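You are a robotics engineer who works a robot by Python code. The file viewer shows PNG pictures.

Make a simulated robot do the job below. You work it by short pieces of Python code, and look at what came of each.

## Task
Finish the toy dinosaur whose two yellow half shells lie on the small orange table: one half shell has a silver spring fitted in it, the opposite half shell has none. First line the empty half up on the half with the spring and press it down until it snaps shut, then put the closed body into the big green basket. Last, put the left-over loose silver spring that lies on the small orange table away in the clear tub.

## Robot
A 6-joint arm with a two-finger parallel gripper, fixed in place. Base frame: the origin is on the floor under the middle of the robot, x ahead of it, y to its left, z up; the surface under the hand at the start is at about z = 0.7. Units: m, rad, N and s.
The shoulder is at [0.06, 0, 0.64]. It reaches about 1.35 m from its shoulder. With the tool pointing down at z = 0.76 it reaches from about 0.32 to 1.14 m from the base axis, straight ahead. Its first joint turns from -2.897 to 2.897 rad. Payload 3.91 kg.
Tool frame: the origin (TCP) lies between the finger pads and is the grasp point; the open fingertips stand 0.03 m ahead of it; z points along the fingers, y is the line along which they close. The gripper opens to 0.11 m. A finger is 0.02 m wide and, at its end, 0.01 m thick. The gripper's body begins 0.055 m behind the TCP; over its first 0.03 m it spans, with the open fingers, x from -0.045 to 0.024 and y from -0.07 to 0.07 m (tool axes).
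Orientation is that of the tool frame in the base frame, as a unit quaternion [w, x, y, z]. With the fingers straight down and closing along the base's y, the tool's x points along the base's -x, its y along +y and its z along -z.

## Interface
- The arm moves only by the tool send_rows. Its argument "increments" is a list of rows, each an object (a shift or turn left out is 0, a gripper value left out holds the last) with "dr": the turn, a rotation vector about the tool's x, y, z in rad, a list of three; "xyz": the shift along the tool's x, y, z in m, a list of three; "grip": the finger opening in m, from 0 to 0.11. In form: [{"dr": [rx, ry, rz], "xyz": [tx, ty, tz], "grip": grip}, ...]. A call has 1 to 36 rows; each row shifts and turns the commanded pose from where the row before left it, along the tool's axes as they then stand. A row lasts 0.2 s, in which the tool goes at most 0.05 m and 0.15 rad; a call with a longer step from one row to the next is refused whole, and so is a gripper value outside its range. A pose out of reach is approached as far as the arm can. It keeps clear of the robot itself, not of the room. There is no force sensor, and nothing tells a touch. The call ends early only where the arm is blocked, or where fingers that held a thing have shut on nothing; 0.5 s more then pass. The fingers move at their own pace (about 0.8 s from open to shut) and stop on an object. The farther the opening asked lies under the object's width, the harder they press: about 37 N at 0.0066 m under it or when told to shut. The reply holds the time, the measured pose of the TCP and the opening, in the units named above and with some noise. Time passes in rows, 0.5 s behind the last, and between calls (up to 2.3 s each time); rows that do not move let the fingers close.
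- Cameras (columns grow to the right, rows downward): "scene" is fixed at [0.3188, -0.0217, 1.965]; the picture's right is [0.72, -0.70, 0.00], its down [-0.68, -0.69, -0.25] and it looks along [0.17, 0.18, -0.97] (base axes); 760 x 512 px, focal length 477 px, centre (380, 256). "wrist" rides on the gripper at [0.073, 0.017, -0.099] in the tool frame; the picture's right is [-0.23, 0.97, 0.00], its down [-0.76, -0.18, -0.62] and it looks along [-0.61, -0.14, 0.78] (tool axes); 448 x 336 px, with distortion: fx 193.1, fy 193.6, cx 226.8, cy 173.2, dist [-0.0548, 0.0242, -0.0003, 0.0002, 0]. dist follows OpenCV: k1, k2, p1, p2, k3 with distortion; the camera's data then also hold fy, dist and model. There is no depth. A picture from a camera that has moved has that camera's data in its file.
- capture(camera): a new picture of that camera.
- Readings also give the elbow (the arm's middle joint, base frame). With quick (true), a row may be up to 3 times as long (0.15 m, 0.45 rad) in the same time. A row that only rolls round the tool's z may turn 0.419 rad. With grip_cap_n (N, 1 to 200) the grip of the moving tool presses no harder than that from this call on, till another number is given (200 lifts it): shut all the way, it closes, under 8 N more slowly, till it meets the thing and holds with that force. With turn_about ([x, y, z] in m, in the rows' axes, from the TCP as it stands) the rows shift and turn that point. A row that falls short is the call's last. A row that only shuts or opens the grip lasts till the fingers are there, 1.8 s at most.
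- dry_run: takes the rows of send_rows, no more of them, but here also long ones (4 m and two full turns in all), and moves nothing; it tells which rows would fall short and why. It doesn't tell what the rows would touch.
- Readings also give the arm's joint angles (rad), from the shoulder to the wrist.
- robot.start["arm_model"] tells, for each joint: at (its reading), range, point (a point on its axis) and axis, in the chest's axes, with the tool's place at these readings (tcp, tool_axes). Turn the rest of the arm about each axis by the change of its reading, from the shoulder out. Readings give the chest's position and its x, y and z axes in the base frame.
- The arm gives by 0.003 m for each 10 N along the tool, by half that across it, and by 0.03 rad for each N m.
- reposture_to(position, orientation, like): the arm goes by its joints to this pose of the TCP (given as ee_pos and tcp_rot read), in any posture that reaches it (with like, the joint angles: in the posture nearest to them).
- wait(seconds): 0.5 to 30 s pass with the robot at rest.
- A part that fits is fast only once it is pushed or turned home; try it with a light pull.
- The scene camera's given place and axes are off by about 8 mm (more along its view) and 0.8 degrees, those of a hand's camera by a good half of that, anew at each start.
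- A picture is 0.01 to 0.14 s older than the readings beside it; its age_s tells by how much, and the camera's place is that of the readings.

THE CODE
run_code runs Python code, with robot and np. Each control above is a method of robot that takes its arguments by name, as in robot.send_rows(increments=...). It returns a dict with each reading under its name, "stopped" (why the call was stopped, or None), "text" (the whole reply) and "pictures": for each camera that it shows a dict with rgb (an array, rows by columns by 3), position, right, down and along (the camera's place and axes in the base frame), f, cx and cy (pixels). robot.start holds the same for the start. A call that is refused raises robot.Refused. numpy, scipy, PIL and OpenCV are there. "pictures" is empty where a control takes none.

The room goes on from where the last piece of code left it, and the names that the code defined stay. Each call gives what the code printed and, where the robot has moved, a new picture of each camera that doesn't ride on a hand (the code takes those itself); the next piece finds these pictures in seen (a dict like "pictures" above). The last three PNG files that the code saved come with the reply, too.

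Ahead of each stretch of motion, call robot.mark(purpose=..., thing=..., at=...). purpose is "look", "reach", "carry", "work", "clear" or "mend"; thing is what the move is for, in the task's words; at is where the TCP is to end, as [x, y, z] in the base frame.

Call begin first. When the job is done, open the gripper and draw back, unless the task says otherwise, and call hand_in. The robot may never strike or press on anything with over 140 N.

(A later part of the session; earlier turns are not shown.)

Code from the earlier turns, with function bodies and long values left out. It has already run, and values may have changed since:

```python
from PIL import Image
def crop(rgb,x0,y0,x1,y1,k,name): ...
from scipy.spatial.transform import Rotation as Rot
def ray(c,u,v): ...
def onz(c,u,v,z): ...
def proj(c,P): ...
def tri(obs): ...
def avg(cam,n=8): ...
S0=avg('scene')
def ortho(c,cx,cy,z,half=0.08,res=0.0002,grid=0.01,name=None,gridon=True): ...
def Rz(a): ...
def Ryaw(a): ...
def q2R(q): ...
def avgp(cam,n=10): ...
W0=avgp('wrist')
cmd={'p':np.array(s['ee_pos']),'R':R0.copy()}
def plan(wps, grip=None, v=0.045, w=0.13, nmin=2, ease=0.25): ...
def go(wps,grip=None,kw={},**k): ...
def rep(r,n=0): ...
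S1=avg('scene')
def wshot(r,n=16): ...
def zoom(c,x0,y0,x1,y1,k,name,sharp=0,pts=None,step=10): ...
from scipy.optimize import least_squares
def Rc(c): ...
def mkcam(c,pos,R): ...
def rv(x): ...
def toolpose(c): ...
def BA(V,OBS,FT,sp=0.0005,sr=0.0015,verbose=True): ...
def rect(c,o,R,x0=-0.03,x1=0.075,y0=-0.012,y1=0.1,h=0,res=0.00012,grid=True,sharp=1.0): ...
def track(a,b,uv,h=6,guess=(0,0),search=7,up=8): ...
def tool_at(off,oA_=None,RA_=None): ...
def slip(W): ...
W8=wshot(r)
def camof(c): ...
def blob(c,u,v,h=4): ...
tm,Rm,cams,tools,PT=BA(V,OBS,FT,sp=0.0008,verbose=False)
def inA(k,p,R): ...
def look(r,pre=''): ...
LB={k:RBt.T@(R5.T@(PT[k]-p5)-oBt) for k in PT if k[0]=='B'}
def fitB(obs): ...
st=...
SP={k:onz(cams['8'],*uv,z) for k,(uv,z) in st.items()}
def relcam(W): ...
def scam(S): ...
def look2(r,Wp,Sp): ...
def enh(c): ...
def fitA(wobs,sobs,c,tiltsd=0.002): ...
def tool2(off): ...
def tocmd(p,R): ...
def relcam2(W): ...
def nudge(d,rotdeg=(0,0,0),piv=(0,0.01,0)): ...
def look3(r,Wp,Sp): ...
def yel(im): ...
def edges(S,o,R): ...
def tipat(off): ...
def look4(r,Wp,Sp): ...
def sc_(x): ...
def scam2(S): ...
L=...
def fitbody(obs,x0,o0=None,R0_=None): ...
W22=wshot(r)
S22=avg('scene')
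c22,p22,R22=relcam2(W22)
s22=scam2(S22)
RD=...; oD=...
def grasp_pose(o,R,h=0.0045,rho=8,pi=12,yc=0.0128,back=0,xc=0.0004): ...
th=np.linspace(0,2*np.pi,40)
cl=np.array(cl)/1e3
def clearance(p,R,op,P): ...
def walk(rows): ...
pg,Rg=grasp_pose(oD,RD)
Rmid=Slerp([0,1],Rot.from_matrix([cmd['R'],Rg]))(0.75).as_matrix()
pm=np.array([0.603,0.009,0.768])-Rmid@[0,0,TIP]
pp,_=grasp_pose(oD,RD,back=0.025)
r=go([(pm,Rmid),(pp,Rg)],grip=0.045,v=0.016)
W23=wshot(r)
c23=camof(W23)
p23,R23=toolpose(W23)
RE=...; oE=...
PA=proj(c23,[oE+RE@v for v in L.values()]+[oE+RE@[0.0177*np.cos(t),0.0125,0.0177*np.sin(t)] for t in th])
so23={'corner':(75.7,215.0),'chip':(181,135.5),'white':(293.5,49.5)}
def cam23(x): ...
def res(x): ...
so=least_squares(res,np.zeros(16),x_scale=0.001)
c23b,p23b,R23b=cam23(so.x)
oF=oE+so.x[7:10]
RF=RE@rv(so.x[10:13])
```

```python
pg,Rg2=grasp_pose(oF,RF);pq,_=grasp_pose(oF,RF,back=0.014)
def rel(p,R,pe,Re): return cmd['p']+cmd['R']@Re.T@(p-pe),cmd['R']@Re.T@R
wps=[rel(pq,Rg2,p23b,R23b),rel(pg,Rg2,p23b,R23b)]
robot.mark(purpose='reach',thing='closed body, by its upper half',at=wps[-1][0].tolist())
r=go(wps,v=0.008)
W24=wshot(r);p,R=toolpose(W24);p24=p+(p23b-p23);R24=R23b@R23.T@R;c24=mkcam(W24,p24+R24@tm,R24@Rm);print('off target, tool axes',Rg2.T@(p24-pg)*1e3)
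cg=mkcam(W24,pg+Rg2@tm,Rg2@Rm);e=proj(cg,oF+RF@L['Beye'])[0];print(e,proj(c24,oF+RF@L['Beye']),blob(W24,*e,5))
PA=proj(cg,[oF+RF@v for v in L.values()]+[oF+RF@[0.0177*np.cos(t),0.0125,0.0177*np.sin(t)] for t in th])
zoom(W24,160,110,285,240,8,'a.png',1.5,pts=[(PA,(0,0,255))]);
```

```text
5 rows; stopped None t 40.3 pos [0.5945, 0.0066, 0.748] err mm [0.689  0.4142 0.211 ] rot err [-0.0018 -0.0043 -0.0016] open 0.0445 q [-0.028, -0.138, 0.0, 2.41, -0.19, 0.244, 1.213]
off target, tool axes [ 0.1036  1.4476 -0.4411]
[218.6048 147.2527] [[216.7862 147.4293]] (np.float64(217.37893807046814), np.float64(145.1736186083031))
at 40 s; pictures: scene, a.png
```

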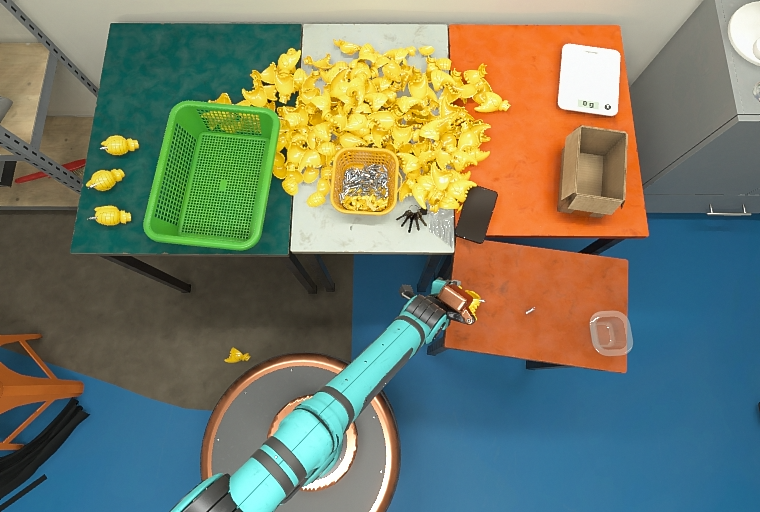

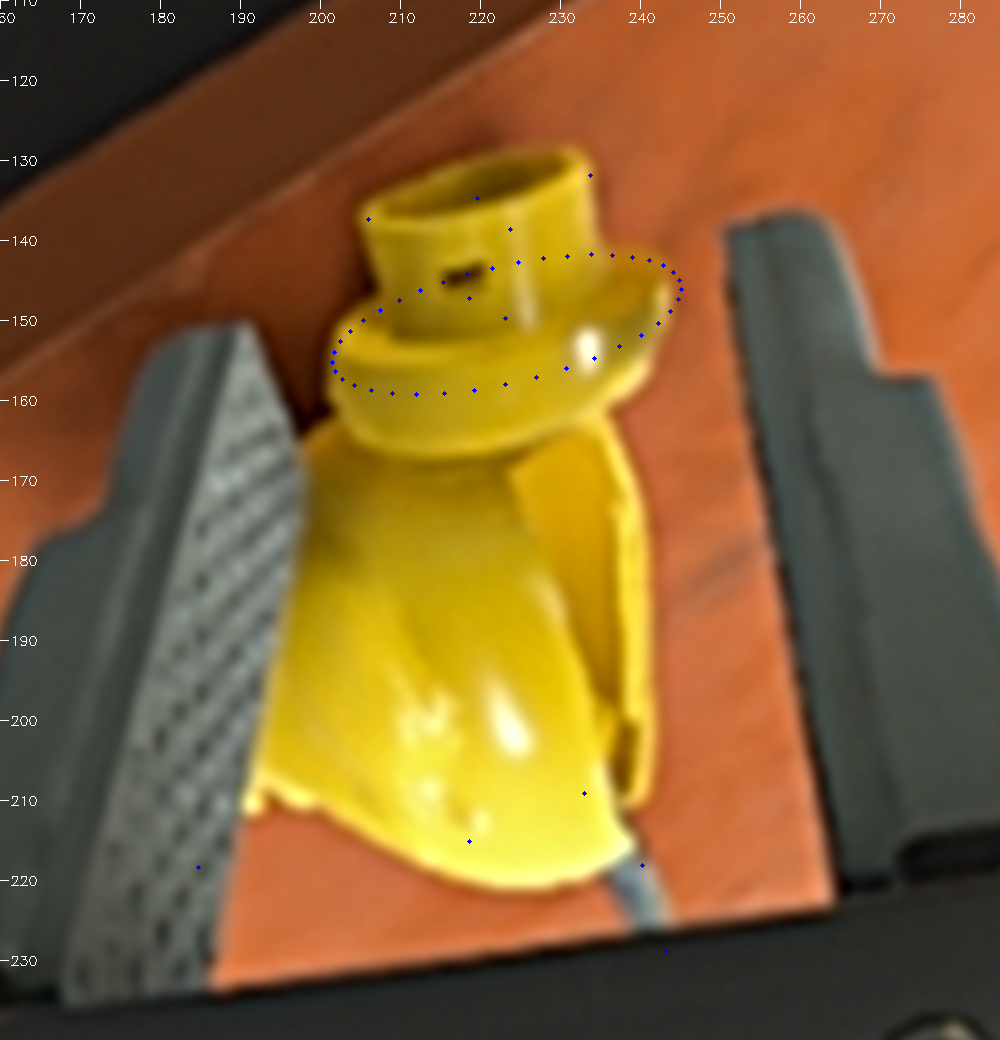

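```python
p=cmd['p']+cmd['R']@[0.0013,-0.0003,0.0008]
robot.mark(purpose='reach',thing='closed body, by its upper half',at=p.tolist())
rows=[{'xyz':[0.0013,-0.0003,0.0008]},{'grip':0.0}]
r=robot.send_rows(increments=rows,grip_cap_n=20);cmd['p']=p;rep(r,2)
W25=wshot(r);print(blob(W25,218,146.5,5))
zoom(W25,160,110,285,240,8,'a.png',1.5,pts=[(PA,(0,0,255))]);
```

```text
2 rows; stopped None t 42.7 pos [0.5941, 0.0075, 0.7465] err mm [ 0.5782  0.3964 -0.0667] rot err [ 0.0028 -0.0013 -0.0038] open 0.0007 q [-0.028, -0.136, 0.0, 2.412, -0.169, 0.241, 1.197]
(np.float64(217.7812801543905), np.float64(144.60252492762947))
at 43 s; pictures: scene, a.png
```

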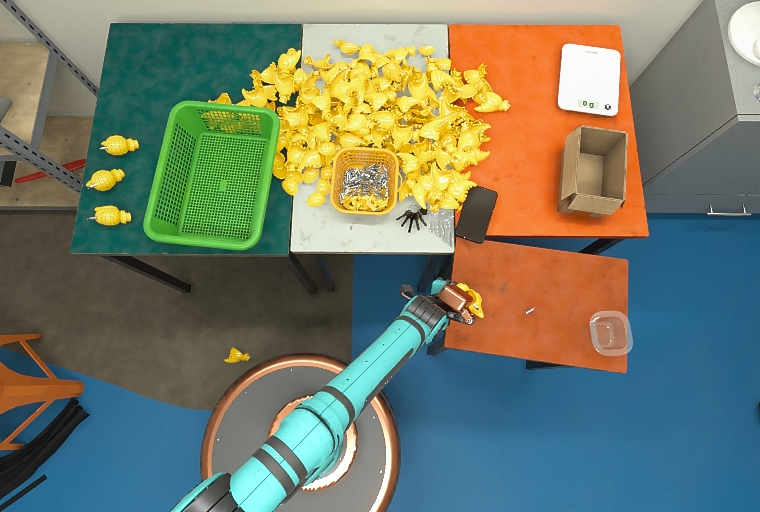

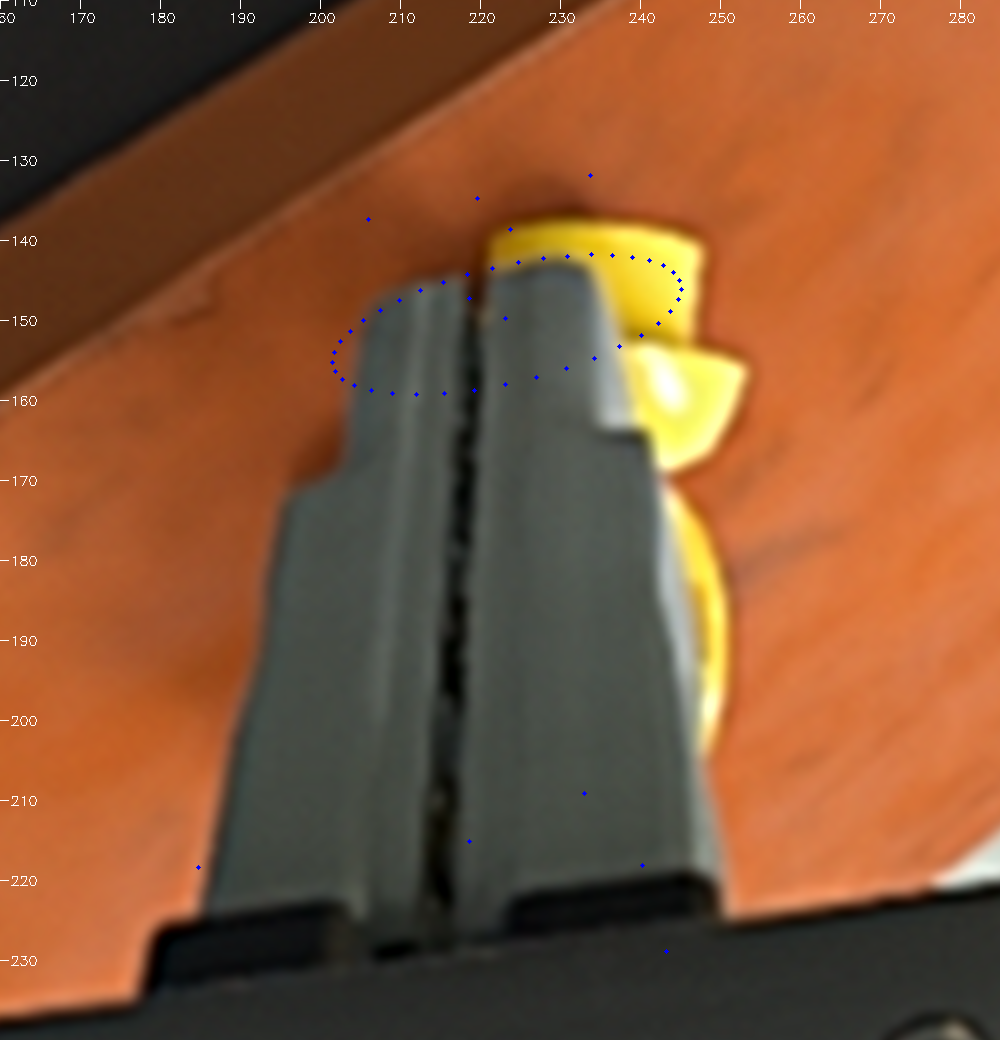

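```python
W25b=wshot(r);S25=avg('scene');print(np.abs(W25b['rgb'].astype(int)-W25['rgb']).max())
Image.fromarray(np.hstack([zoom(S_,438,268,502,332,11,None) for S_ in (S22,S25)])).save('b.png')
crop(W25b['rgb'],0,0,448,336,2,'w.png')
ortho(scam2(S25),0.63,-0.03,0.72,0.10,0.00025,0.02,'a.png');
```

```text
3
at 43 s; pictures: b.png, w.png, a.png
```

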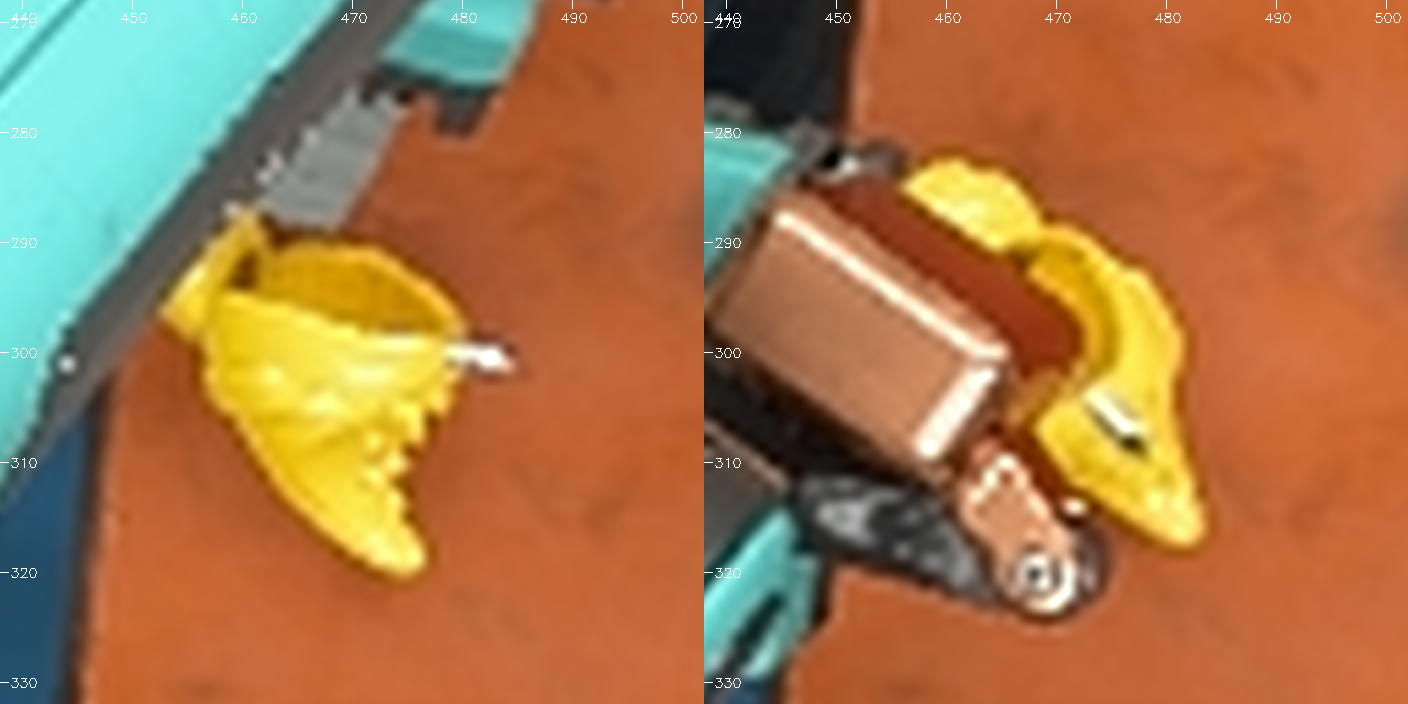

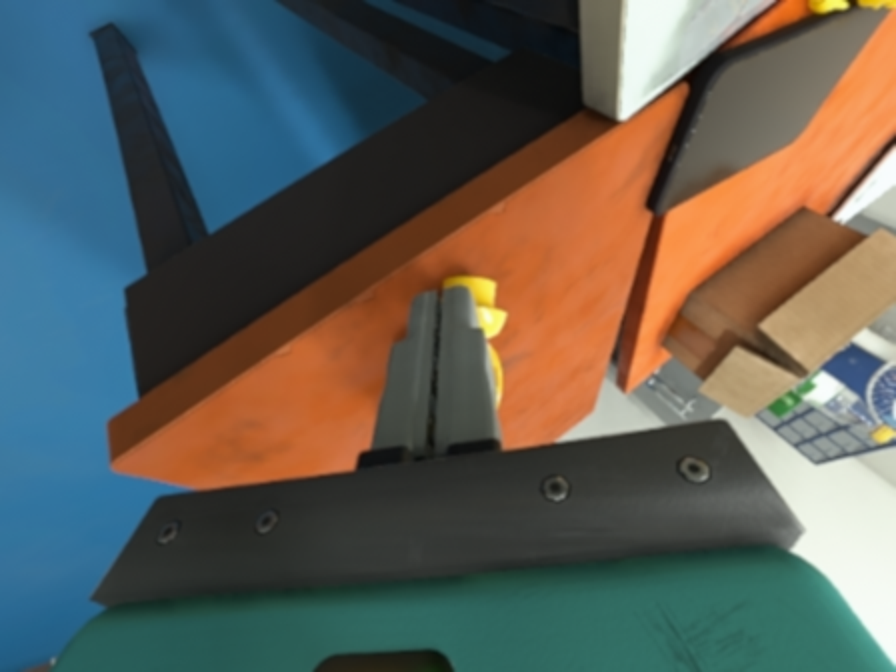

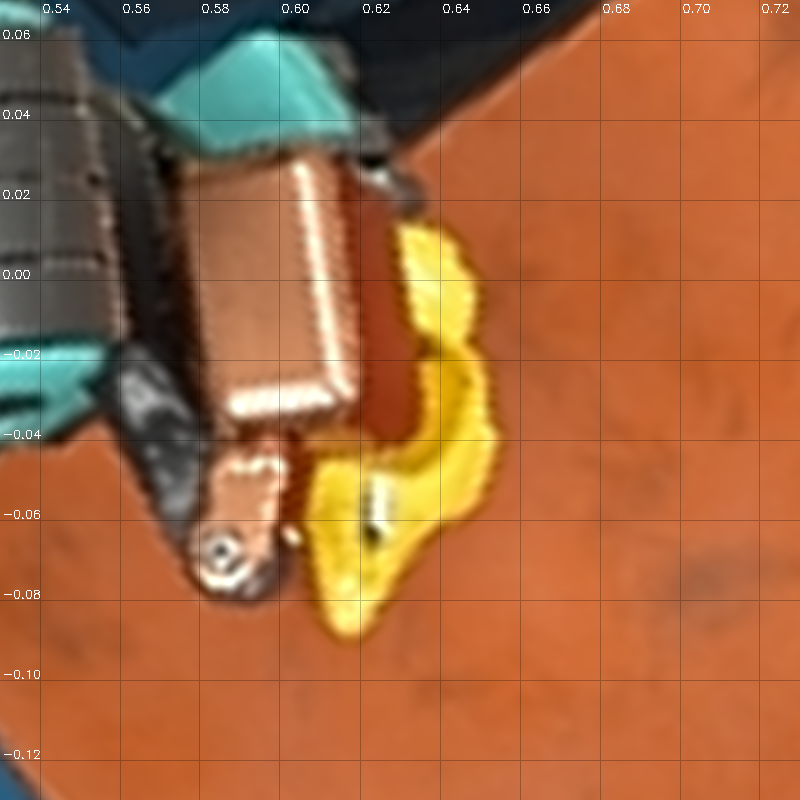

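```python
p1=cmd['p']-cmd['R'][:,2]*0.028+[0,0,0.006];tg=np.array([0.627,0.002,0.795])
rows,p,R=plan([(p1,cmd['R']),(tg,Ryaw(-88))],v=0.014);print(len(rows));rows[4]['grip']=0.07
robot.mark(purpose='mend',thing='closed body, new grasp from above',at=tg.tolist())
r=robot.send_rows(increments=rows,grip_cap_n=200);cmd['p']=p;cmd['R']=R;rep(r,len(rows))
W26=wshot(r);S26=avg('scene');c26,p26,R26=relcam2(W26)
crop(W26['rgb'],0,0,448,336,2,'w.png')
zoom(W26,150,75,290,215,7,'a.png',1.5)
zoom(S26,438,268,502,332,11,'b.png');
```

```text
10
10 rows; stopped None t 45.1 pos [0.626, 0.0011, 0.7944] err mm [-1.  -0.9 -0.6] rot err [-0.0042 -0.0015  0.0019] open 0.07 q [-0.005, 0.03, 0.0, 2.054, -0.005, 1.052, 1.543]
cam ['phone'] [ 0.0002  0.0003  0.0001  0.     -0.      0.    ] [ 0.0147 -0.0179]
at 45 s; pictures: scene, w.png, a.png, b.png
```

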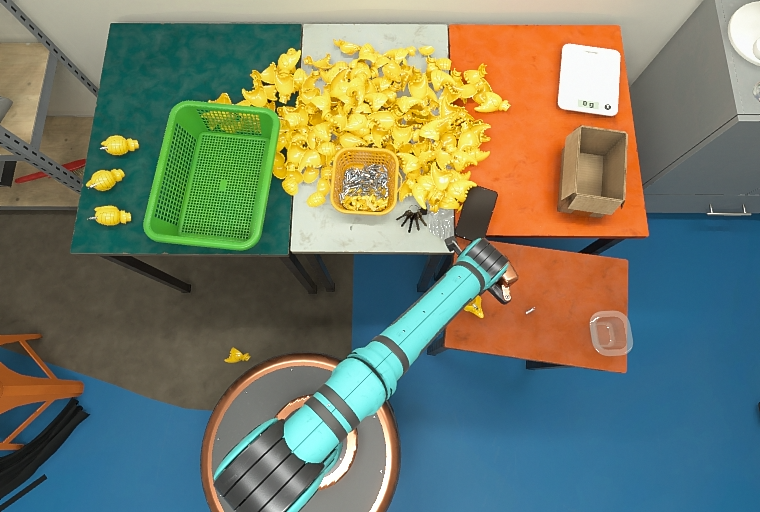

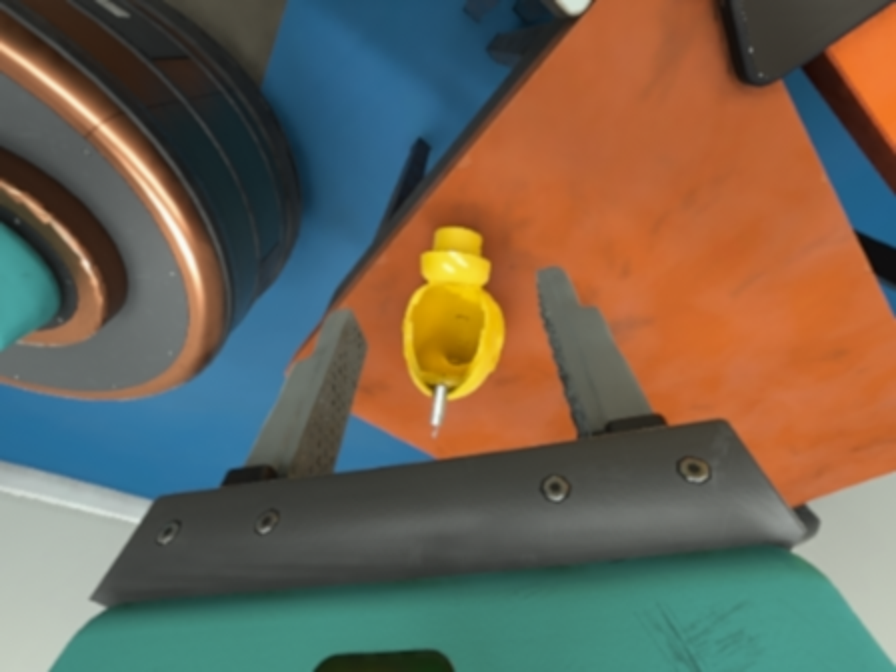

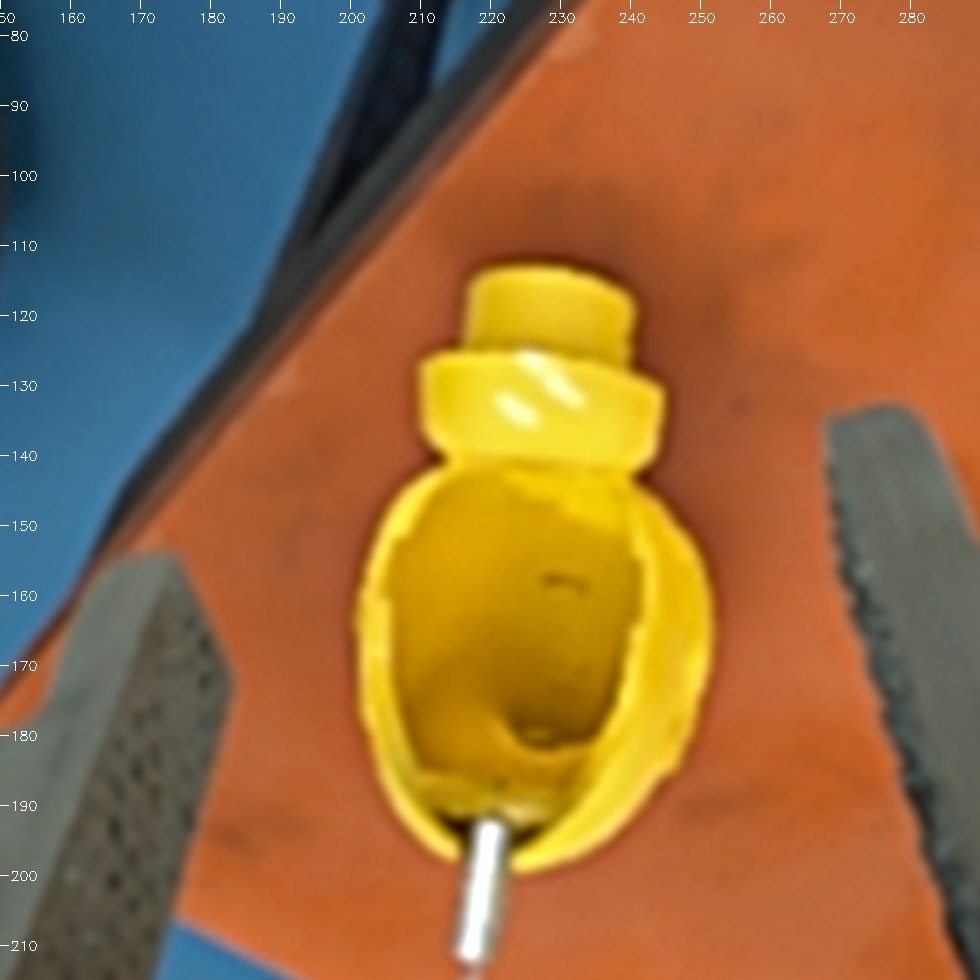

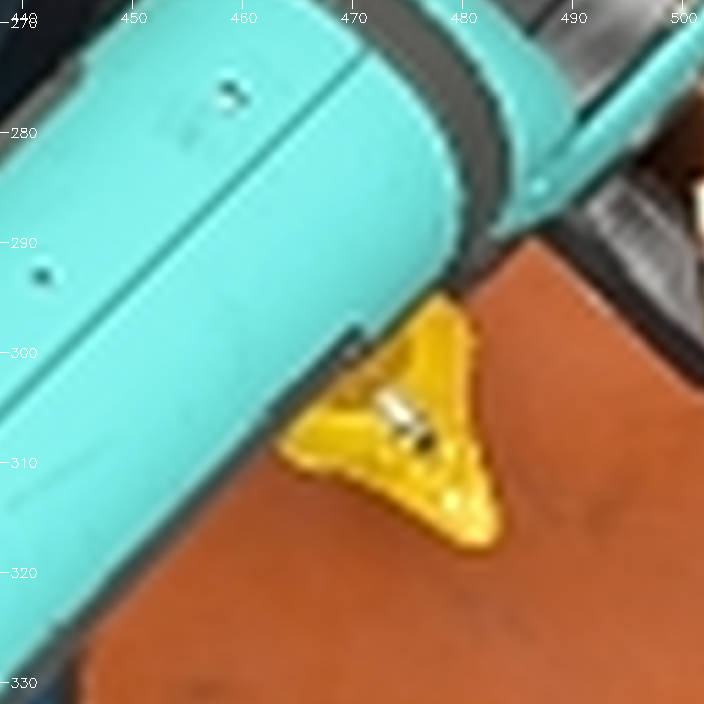

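```python
s26=scam2(S26)
Rinit=np.array([[0,-0.57,-0.82],[0,-0.82,0.57],[-1,0,0]]).T;Rinit=Rot.from_matrix(Rinit).as_matrix();print(np.linalg.det(Rinit))
oG,RG=fitbody([(c26,'tube',(229,118.3),.7),(c26,'coll',(227.5,129.5),.7),(c26,'post',(220.8,189.5),.7),(c26,'loop',(217,215.5),1),(s26,'tip',(482.3,316.8),.6),(s26,'loop',(477.5,309),1),(scam2(S25),'tube',(455.3,285),2)],np.zeros(6),np.array([0.63,0.012,0.712]),Rinit)
print(oG,RG,np.degrees(np.arctan2(-RG[1,2],-RG[0,2])))
# widest points of the domes
for c,o,R,uv,z in((c26,oG,RG,(201,167),0.0275),(c26,oG,RG,(252,167),-0.0275),(c22,oF,RF,(164.5,150),0.0265)):
    a,d=ray(c,*uv);a=R.T@(a-o);d=R.T@d;print([((a+d*(x-a[0])/d[0])*1e3).round(1) for x in(0.008,0.015,0.022)])
ctr=oG+RG@[0.015,0.046,0];print(ctr)
s1=scam2(S1)
for n,uv in dict(fl=(172,100),fr=(281,108),nr=(253,251),nl=(143,240)).items():print(n,onz(S1,*uv,0.84),onz(s1,*uv,0.84))
for n,uv in dict(fl=(199,133),fr=(266,138),nr=(247,238),nl=(182,231),c=(223,186)).items():print('floor',n,onz(S1,*uv,0.703),onz(s1,*uv,0.703))
print('rim corner',tri([(S1,277,113),(W0,376,27)]))
zoom(S1,130,90,300,260,6,'a.png',0.5)
zoom(W26,150,75,290,225,7,'b.png',1.5,pts=[(proj(c26,[oG+RG@[0.015,0.046,z] for z in(-0.0275,0.0275)]+[oG+RG@[0.0177*np.cos(t),0.0125,0.0177*np.sin(t)] for t in th]),(0,0,255))]);
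```

```text
1.0000000000000004
[-0.1 -1.6 -0.1  0.6  0.4  0.5 -0.2  0.2  0.5  0.8 -0.3  0.3  1.6  0.5]
[0.635  0.0073 0.7105] [[ 0.0688 -0.2698 -0.9604]
 [-0.6402 -0.7503  0.1649]
 [-0.7651  0.6036 -0.2244]] -9.744304429397587
[array([ 8. , 51.4, 25. ]), array([15. , 51.5, 27.3]), array([22. , 51.5, 29.7])]
[array([  8. ,  45.3, -27.4]), array([ 15. ,  45.1, -27. ]), array([ 22. ,  45. , -26.6])]
[array([ 8. , 45.3, 29.1]), array([15. , 46.4, 27.3]), array([22. , 47.4, 25.6])]
[ 0.6236 -0.0368  0.7268]
fl [0.4215 0.874  0.84  ] [0.4441 0.8436 0.84  ]
fr [0.6129 0.6542 0.84  ] [0.6235 0.6306 0.84  ]
nr [0.3054 0.4083 0.84  ] [0.3262 0.3983 0.84  ]
nl [0.1304 0.618  0.84  ] [0.1628 0.6005 0.84  ]
floor fl [0.4231 0.8423 0.703 ] [0.447  0.8185 0.703 ]
floor fr [0.5527 0.6935 0.703 ] [0.5691 0.6736 0.703 ]
floor nr [0.3161 0.5004 0.703 ] [0.3391 0.4902 0.703 ]
floor nl [0.2005 0.6413 0.703 ] [0.2306 0.6269 0.703 ]
floor c [0.3671 0.6652 0.703 ] [0.3904 0.6482 0.703 ]
rim corner (array([0.626 , 0.7209, 0.7106]), [0.0059, 0.0059])
at 45 s; pictures: a.png, b.png
```

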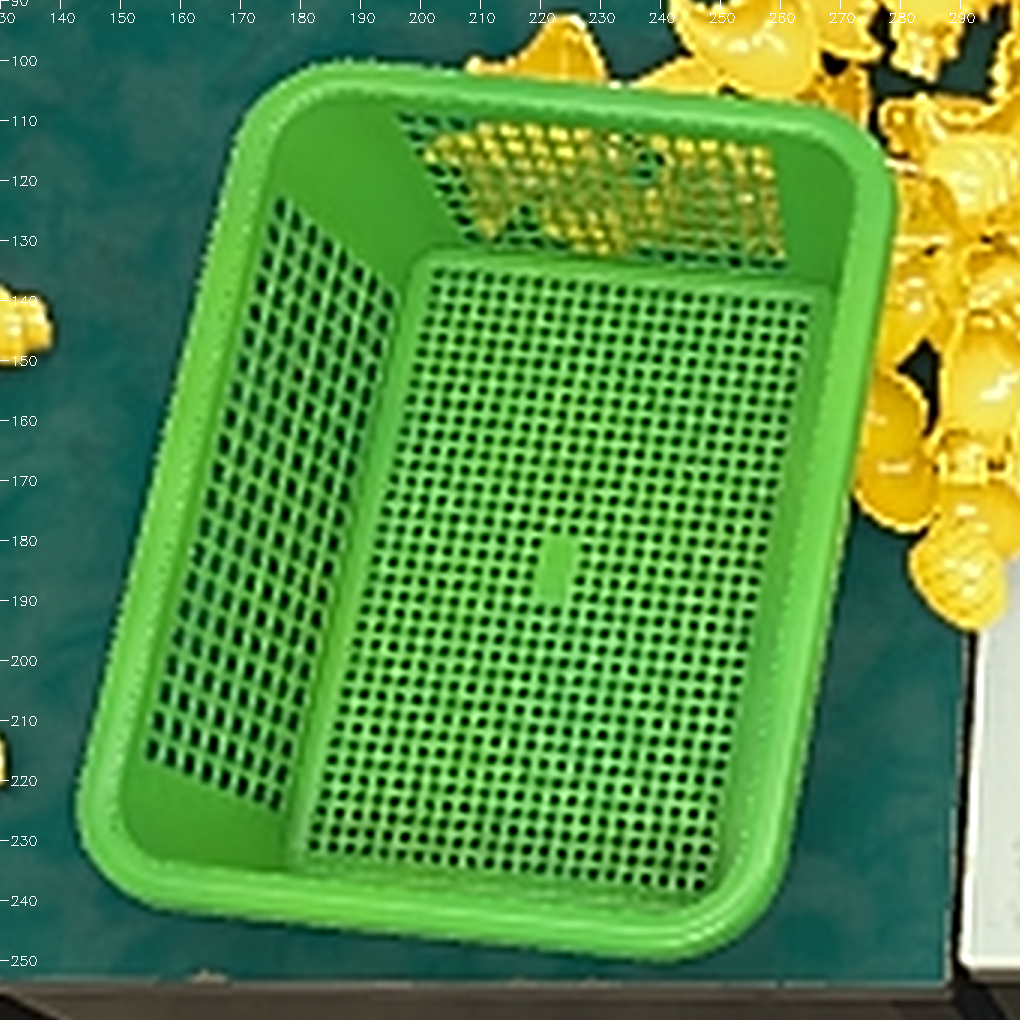

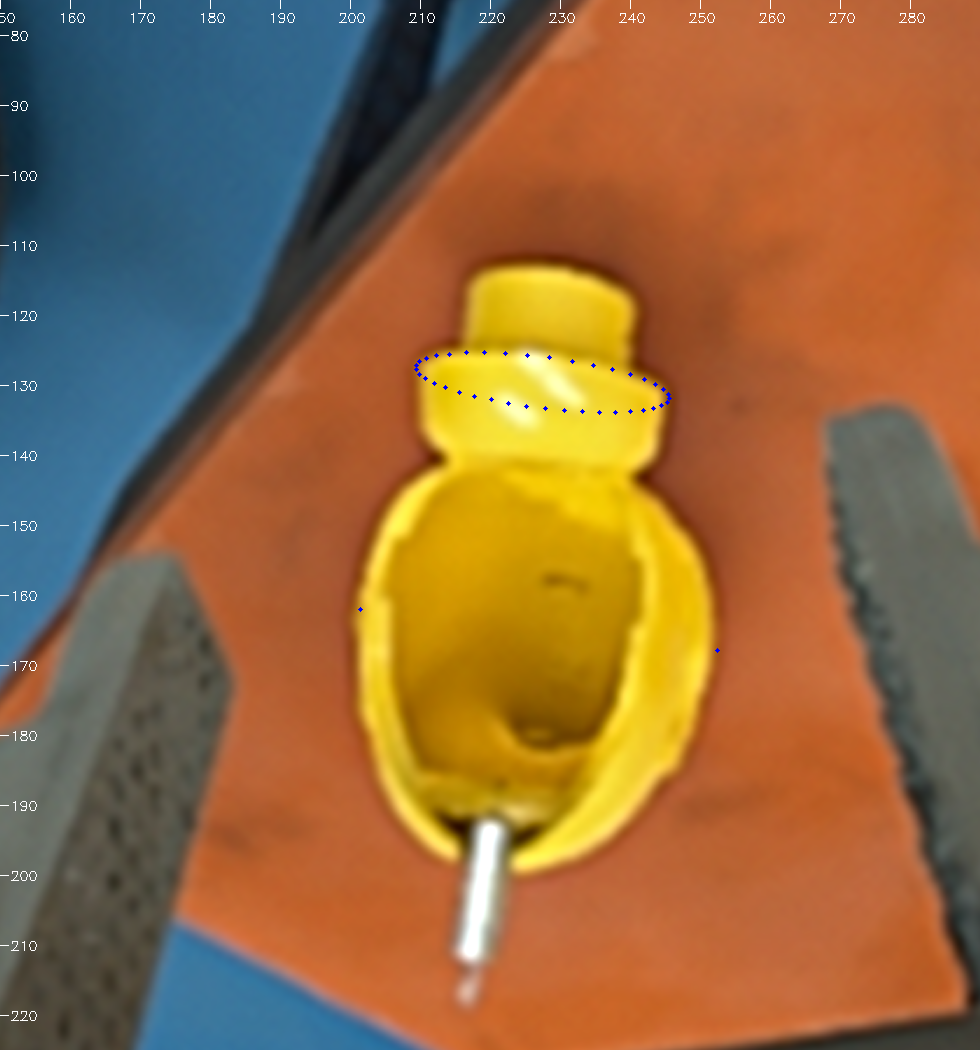

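```python
tg=np.array([0.6235,-0.0375,0.7385]);off=p26-cmd['p'];print(off)
robot.mark(purpose='reach',thing='closed body',at=tg.tolist())
r=go([(tg-off+[0,0.002,0.040],Ryaw(-99)),(tg-off,Ryaw(-100))],grip=0.085,v=0.016)
W27=wshot(r);p,R=toolpose(W27);p27=p+p26-toolpose(W26)[0];c27=mkcam(W27,p27+R@tm,R@Rm)
zoom(W27,150,70,300,240,6,'a.png',1.5,pts=[(proj(c27,[oG+RG@[0.015,0.046,z] for z in(-0.0275,0.0275)]+[oG+RG@[0.0177*np.cos(t),0.0125,0.0177*np.sin(t)] for t in th]),(0,0,255))]);
```

```text
[ 0.0012 -0.0007  0.0004]
7 rows; stopped None t 46.9 pos [0.621, -0.0382, 0.7368] err mm [-1.3158 -1.3722 -1.3124] rot err [ 0.0041 -0.0018  0.0032] open 0.0851 q [0.07, 0.073, 0.0, 2.124, 0.005, 0.941, 1.67]
at 47 s; pictures: scene, a.png
```

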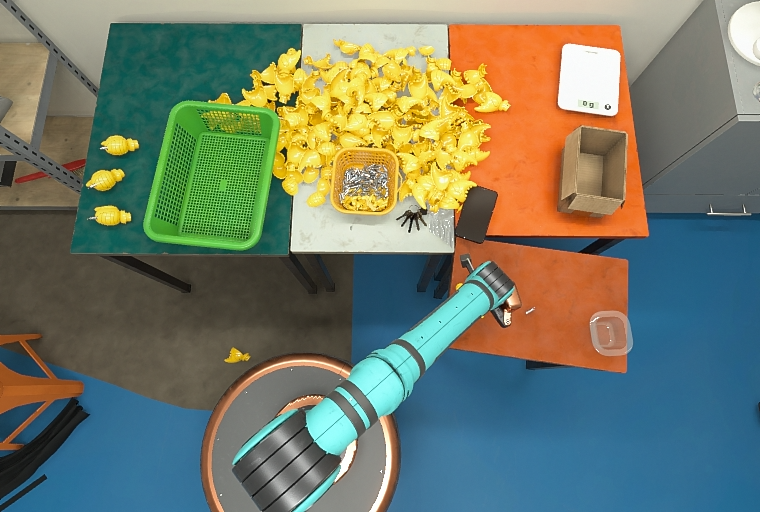

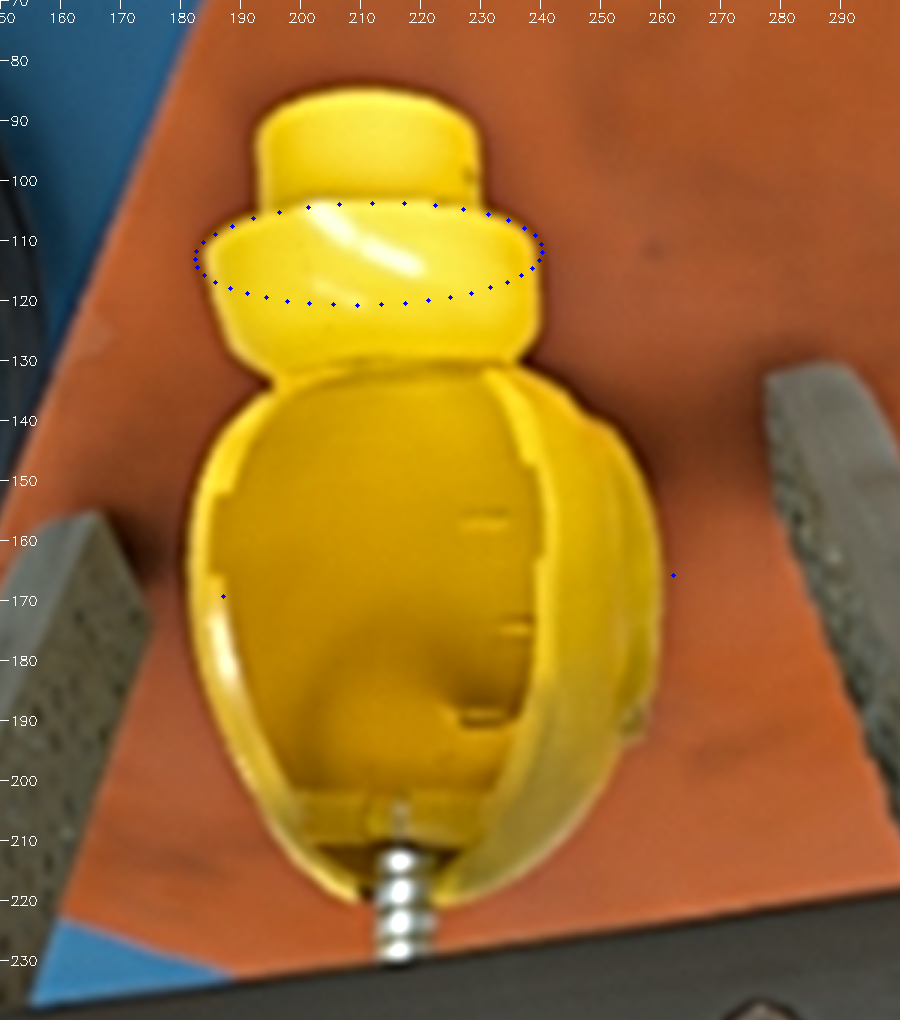

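```python
robot.mark(purpose='reach',thing='closed body',at=cmd['p'].tolist())
r=robot.send_rows(increments=[{'grip':0.0}],grip_cap_n=25);rep(r,1)
W28=wshot(r,4);zgrasp=cmd['p'][2]
if 0.045<r['opening']<0.06:
    tg=cmd['p']+[0,0.008,0.05]
    robot.mark(purpose='carry',thing='closed body',at=tg.tolist())
    r=go([(tg,Ryaw(-100))],v=0.025)
W29=wshot(r,4)
Image.fromarray(np.hstack([zoom(W,160,70,290,240,5,None,1.0) for W in (W28,W29)])).save('a.png')
```

```text
1 rows; stopped None t 52.0 pos [0.621, -0.038, 0.7372] err mm [-1.3158 -1.1722 -0.9124] rot err [0.     0.     0.0032] open 0.0517 q [0.068, 0.073, 0.0, 2.124, 0.0, 0.942, 1.674]
4 rows; stopped None t 54.5 pos [0.6223, -0.0293, 0.7876] err mm [-0.0158 -0.4722 -0.5124] rot err [0.     0.     0.0032] open 0.0517 q [0.052, 0.03, 0.0, 2.07, 0.0, 1.038, 1.688]
at 56 s; pictures: scene, a.png
```

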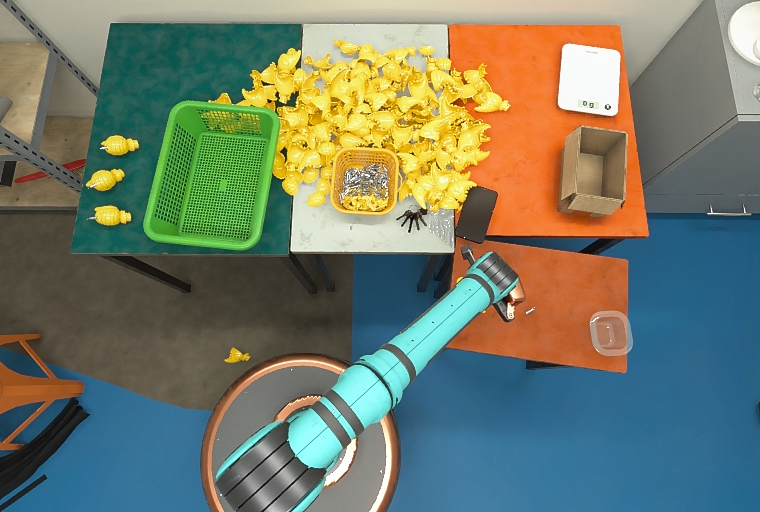

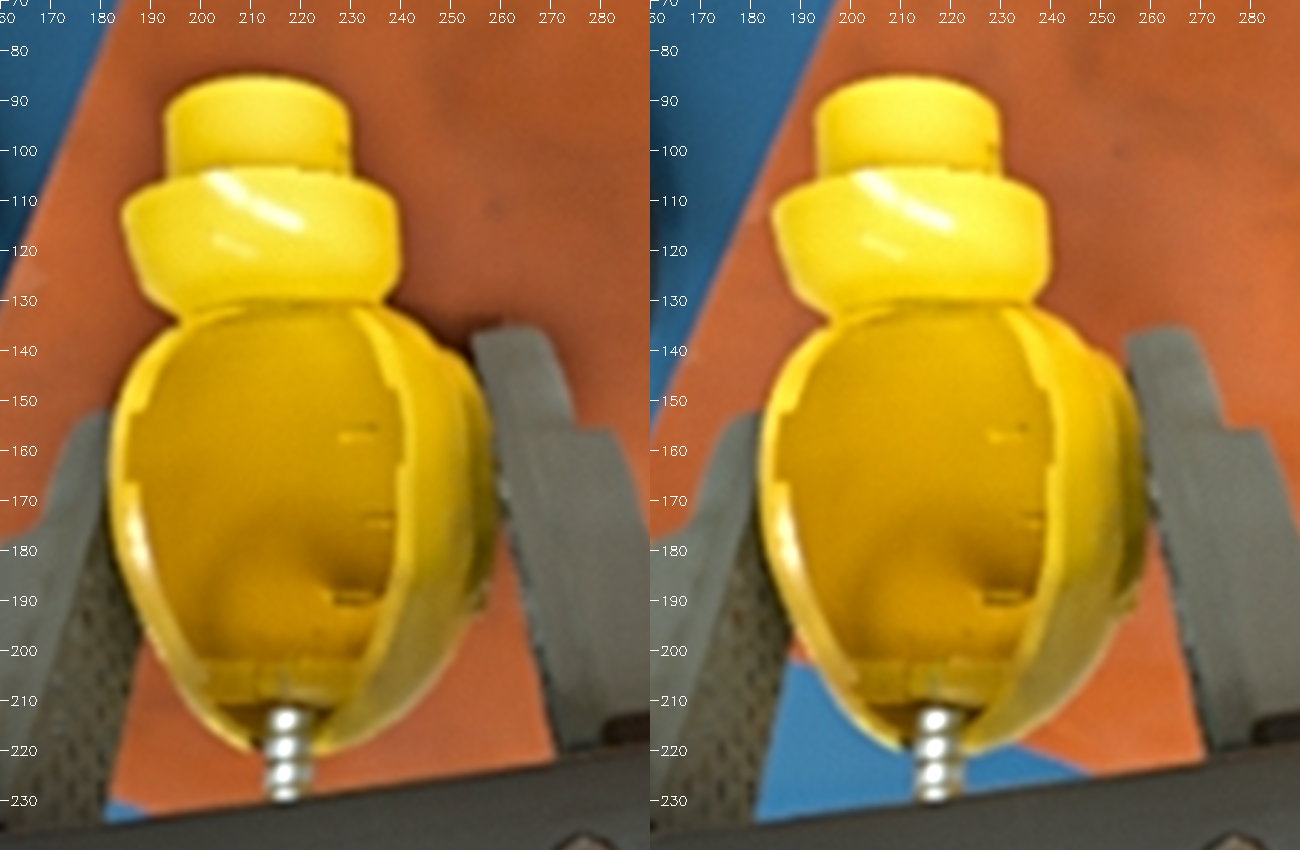

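```python
tg=[0.372,0.655,0.865]
wps=[([0.612,0.16,0.89],Ryaw(-97)),([0.47,0.53,0.91],Ryaw(-91)),(tg,Ryaw(-90))]
rows,_,_=plan(wps);print(robot.dry_run(increments=rows)['text'])
robot.mark(purpose='carry',thing='closed body, to the big green basket',at=tg)
r=go(wps)
W30=wshot(r,8);c30=camof(W30);zoom(W30,0,0,448,336,2.5,'w.png',1.0,step=20);
```

```text
every row is in reach
20 rows; stopped None t 62.8 pos [0.3722, 0.6547, 0.863] err mm [ 0.2 -0.3 -2. ] rot err [-0.0014 -0.0014  0.0028] open 0.0517 q [-1.127, 0.244, 0.0, 1.653, -0.003, 1.243, 2.697]
at 65 s; pictures: scene, w.png
```

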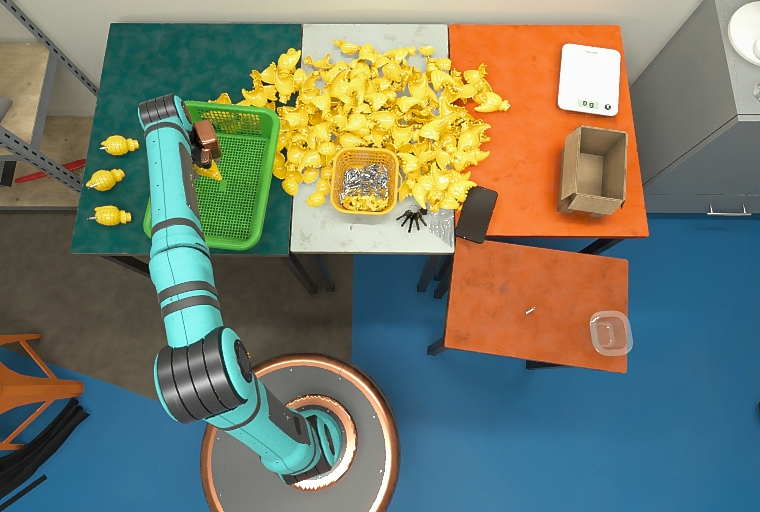

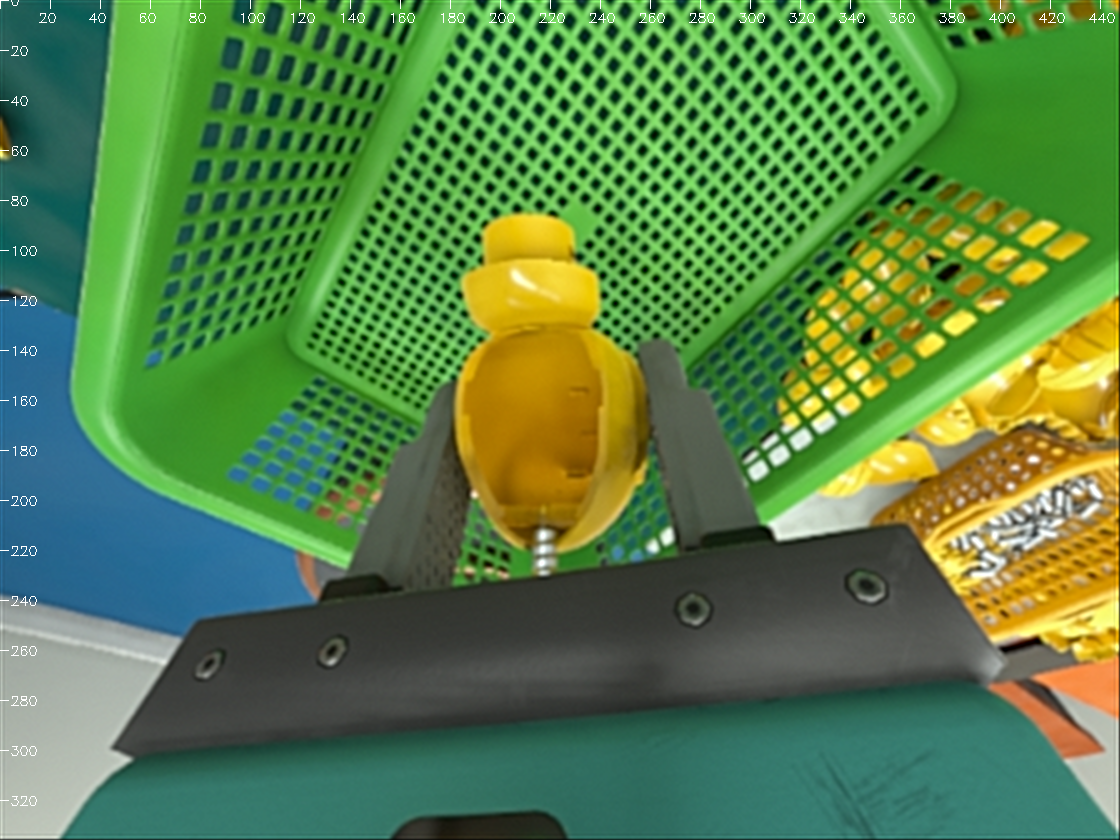

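```python
for z in(0.695,0.70,0.705,0.71,0.72):
    a,b=onz(c30,125.5,138,z),onz(c30,369,40,z);a2,b2=onz(S1,182.3,231.5,z),onz(S1,264.5,140,z)
    print(z,np.linalg.norm(a-b),np.linalg.norm(a2-b2),(a+b)/2,(a2+b2)/2)
print('scale check on the small table',np.linalg.norm(onz(S0,460.1,283.8,0.709)-onz(S0,564,304.8,0.71)),np.linalg.norm(PT['Aeye']-PT['Beye']))
for z in(0.78,0.8,0.82,0.84):
    def ln(c,a,b): A,B=onz(c,*a,z),onz(c,*b,z);d=(B-A)/np.linalg.norm(B-A);return abs(np.cross(d,np.r_[0.372,0.655,z]-A)[2])
    print(z,ln(c30,(42,5),(30,130)),ln(c30,(330,192),(440,124)),ln(S1,(168,120),(145,212))+ln(S1,(279,130),(262,225)))
```

```text
0.695 0.34578330717083167 0.35125548989134187 [0.3792 0.6562 0.695 ] [0.3731 0.67   0.695 ]
0.7 0.33925315975568304 0.34987259426184847 [0.3795 0.6577 0.7   ] [0.3729 0.6673 0.7   ]
0.705 0.33272301234053453 0.34848969863235496 [0.3797 0.6592 0.705 ] [0.3727 0.6646 0.705 ]
0.71 0.32619286492538585 0.3471068030028614 [0.38   0.6606 0.71  ] [0.3725 0.6618 0.71  ]
0.72 0.3131325700950887 0.3443410117438745 [0.3805 0.6636 0.72  ] [0.372  0.6564 0.72  ]
scale check on the small table 0.2781740315843374 0.2679616879564047
0.78 0.15728048164391267 0.16694915829845863 0.310591389765572
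0.8 0.1450739321031627 0.14268641815263017 0.30530511540697003
0.82 0.1328673825624128 0.11842367800680177 0.30001884104836785
0.84 0.12066083302166282 0.09416093786097321 0.2947325666897659
at 65 s; pictures: none, as the robot has not moved
```

```python
tg=[0.378,0.657,0.7430]
robot.mark(purpose='carry',thing='closed body, into the big green basket',at=tg)
rows,p,R=plan([(tg,Ryaw(-90))],v=0.03,ease=0.45)
r=robot.send_rows(increments=rows);cmd['p']=p;rep(r,len(rows))
robot.mark(purpose='clear',thing='closed body',at=tg)
r=robot.send_rows(increments=[{'grip':0.075}]);rep(r,1)
W31=wshot(r,2);crop(W31['rgb'],0,0,448,336,2,'w.png')
```

```text
7 rows; stopped None t 67.0 pos [0.3789, 0.6557, 0.7437] err mm [ 0.9 -1.3  0.7] rot err [-0.0014 -0.0014  0.0028] open 0.0517 q [-1.121, 0.319, 0.0, 1.78, -0.003, 1.04, 2.691]
1 rows; stopped None t 67.7 pos [0.379, 0.6548, 0.7415] err mm [ 1.  -2.2 -1.5] rot err [-0.0014 -0.0014  0.0028] open 0.0746 q [-1.121, 0.321, 0.0, 1.782, -0.003, 1.038, 2.69]
at 68 s; pictures: scene, w.png
```

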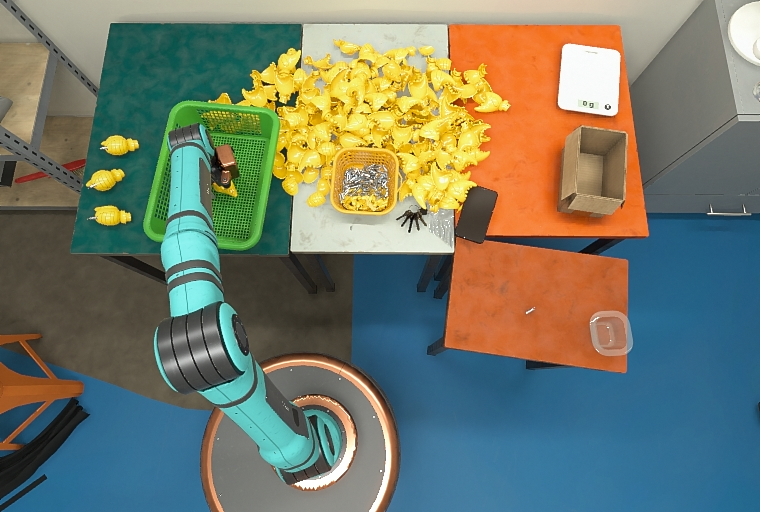

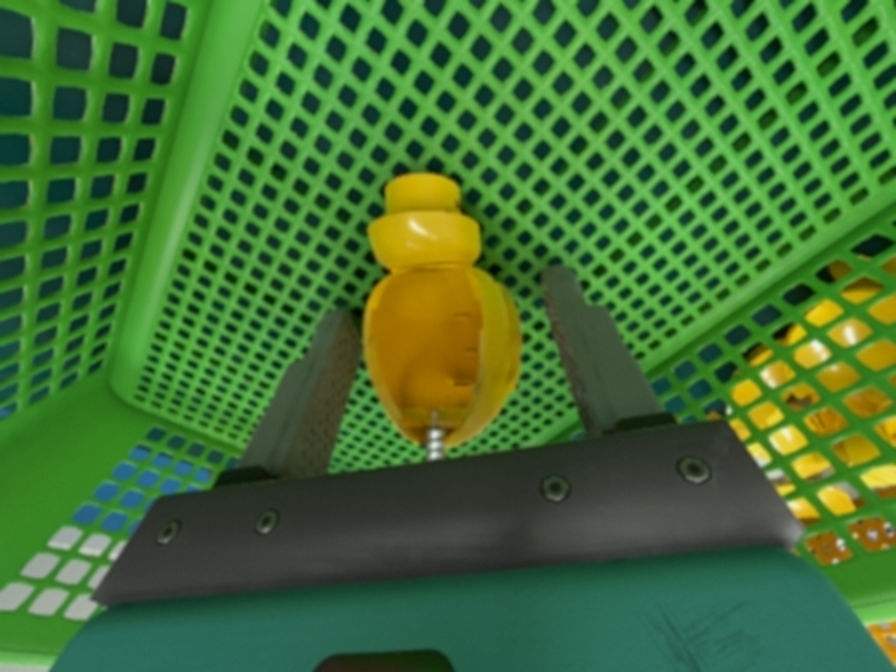

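```python
sp=(PT['L1']+PT['L2'])/2;d=PT['L2']-PT['L1'];psi=np.degrees(np.arctan2(d[1],d[0]));print(sp,psi)
tg=[sp[0],sp[1],0.765]
wps=[([0.379,0.654,0.83],Ryaw(-90)),([0.45,0.54,0.90],Ryaw(-78)),([0.69,-0.05,0.86],Ryaw(psi-6)),(tg,Ryaw(psi))]
rows,p,R=plan(wps);rows[6]['grip']=0.032;print(len(rows),robot.dry_run(increments=rows)['text'])
robot.mark(purpose='reach',thing='loose silver spring',at=[float(x) for x in tg])
r=robot.send_rows(increments=rows);cmd['p']=p;cmd['R']=R;rep(r,len(rows))
W32=wshot(r);c32=camof(W32);S32=avg('scene');print(toolpose(W32)[0]-cmd['p'])
PA=proj(c32,[PT['L1'],PT['L2']]);print(PA)
crop(W32['rgb'],0,0,448,336,2,'w.png');zoom(W32,185,100,260,175,12,'a.png',1.5,pts=[(PA,(0,0,255))],step=5)
zoom(S32,580,300,644,364,14,'b.png',step=5);
```

```text
[ 0.7181 -0.1632  0.7027] -15.079220488616206
28 every row is in reach
28 rows; stopped None t 74.5 pos [0.7176, -0.1639, 0.7666] err mm [-0.515  -0.6639  1.6   ] rot err [ 0.0003  0.002  -0.0036] open 0.0315 q [0.244, 0.223, 0.0, 1.871, 0.003, 1.042, 0.021]
[-0.0021 -0.0002  0.0023]
[[220.8408 122.8387]
 [227.4713 147.0187]]
at 74 s; pictures: scene, w.png, a.png, b.png
```

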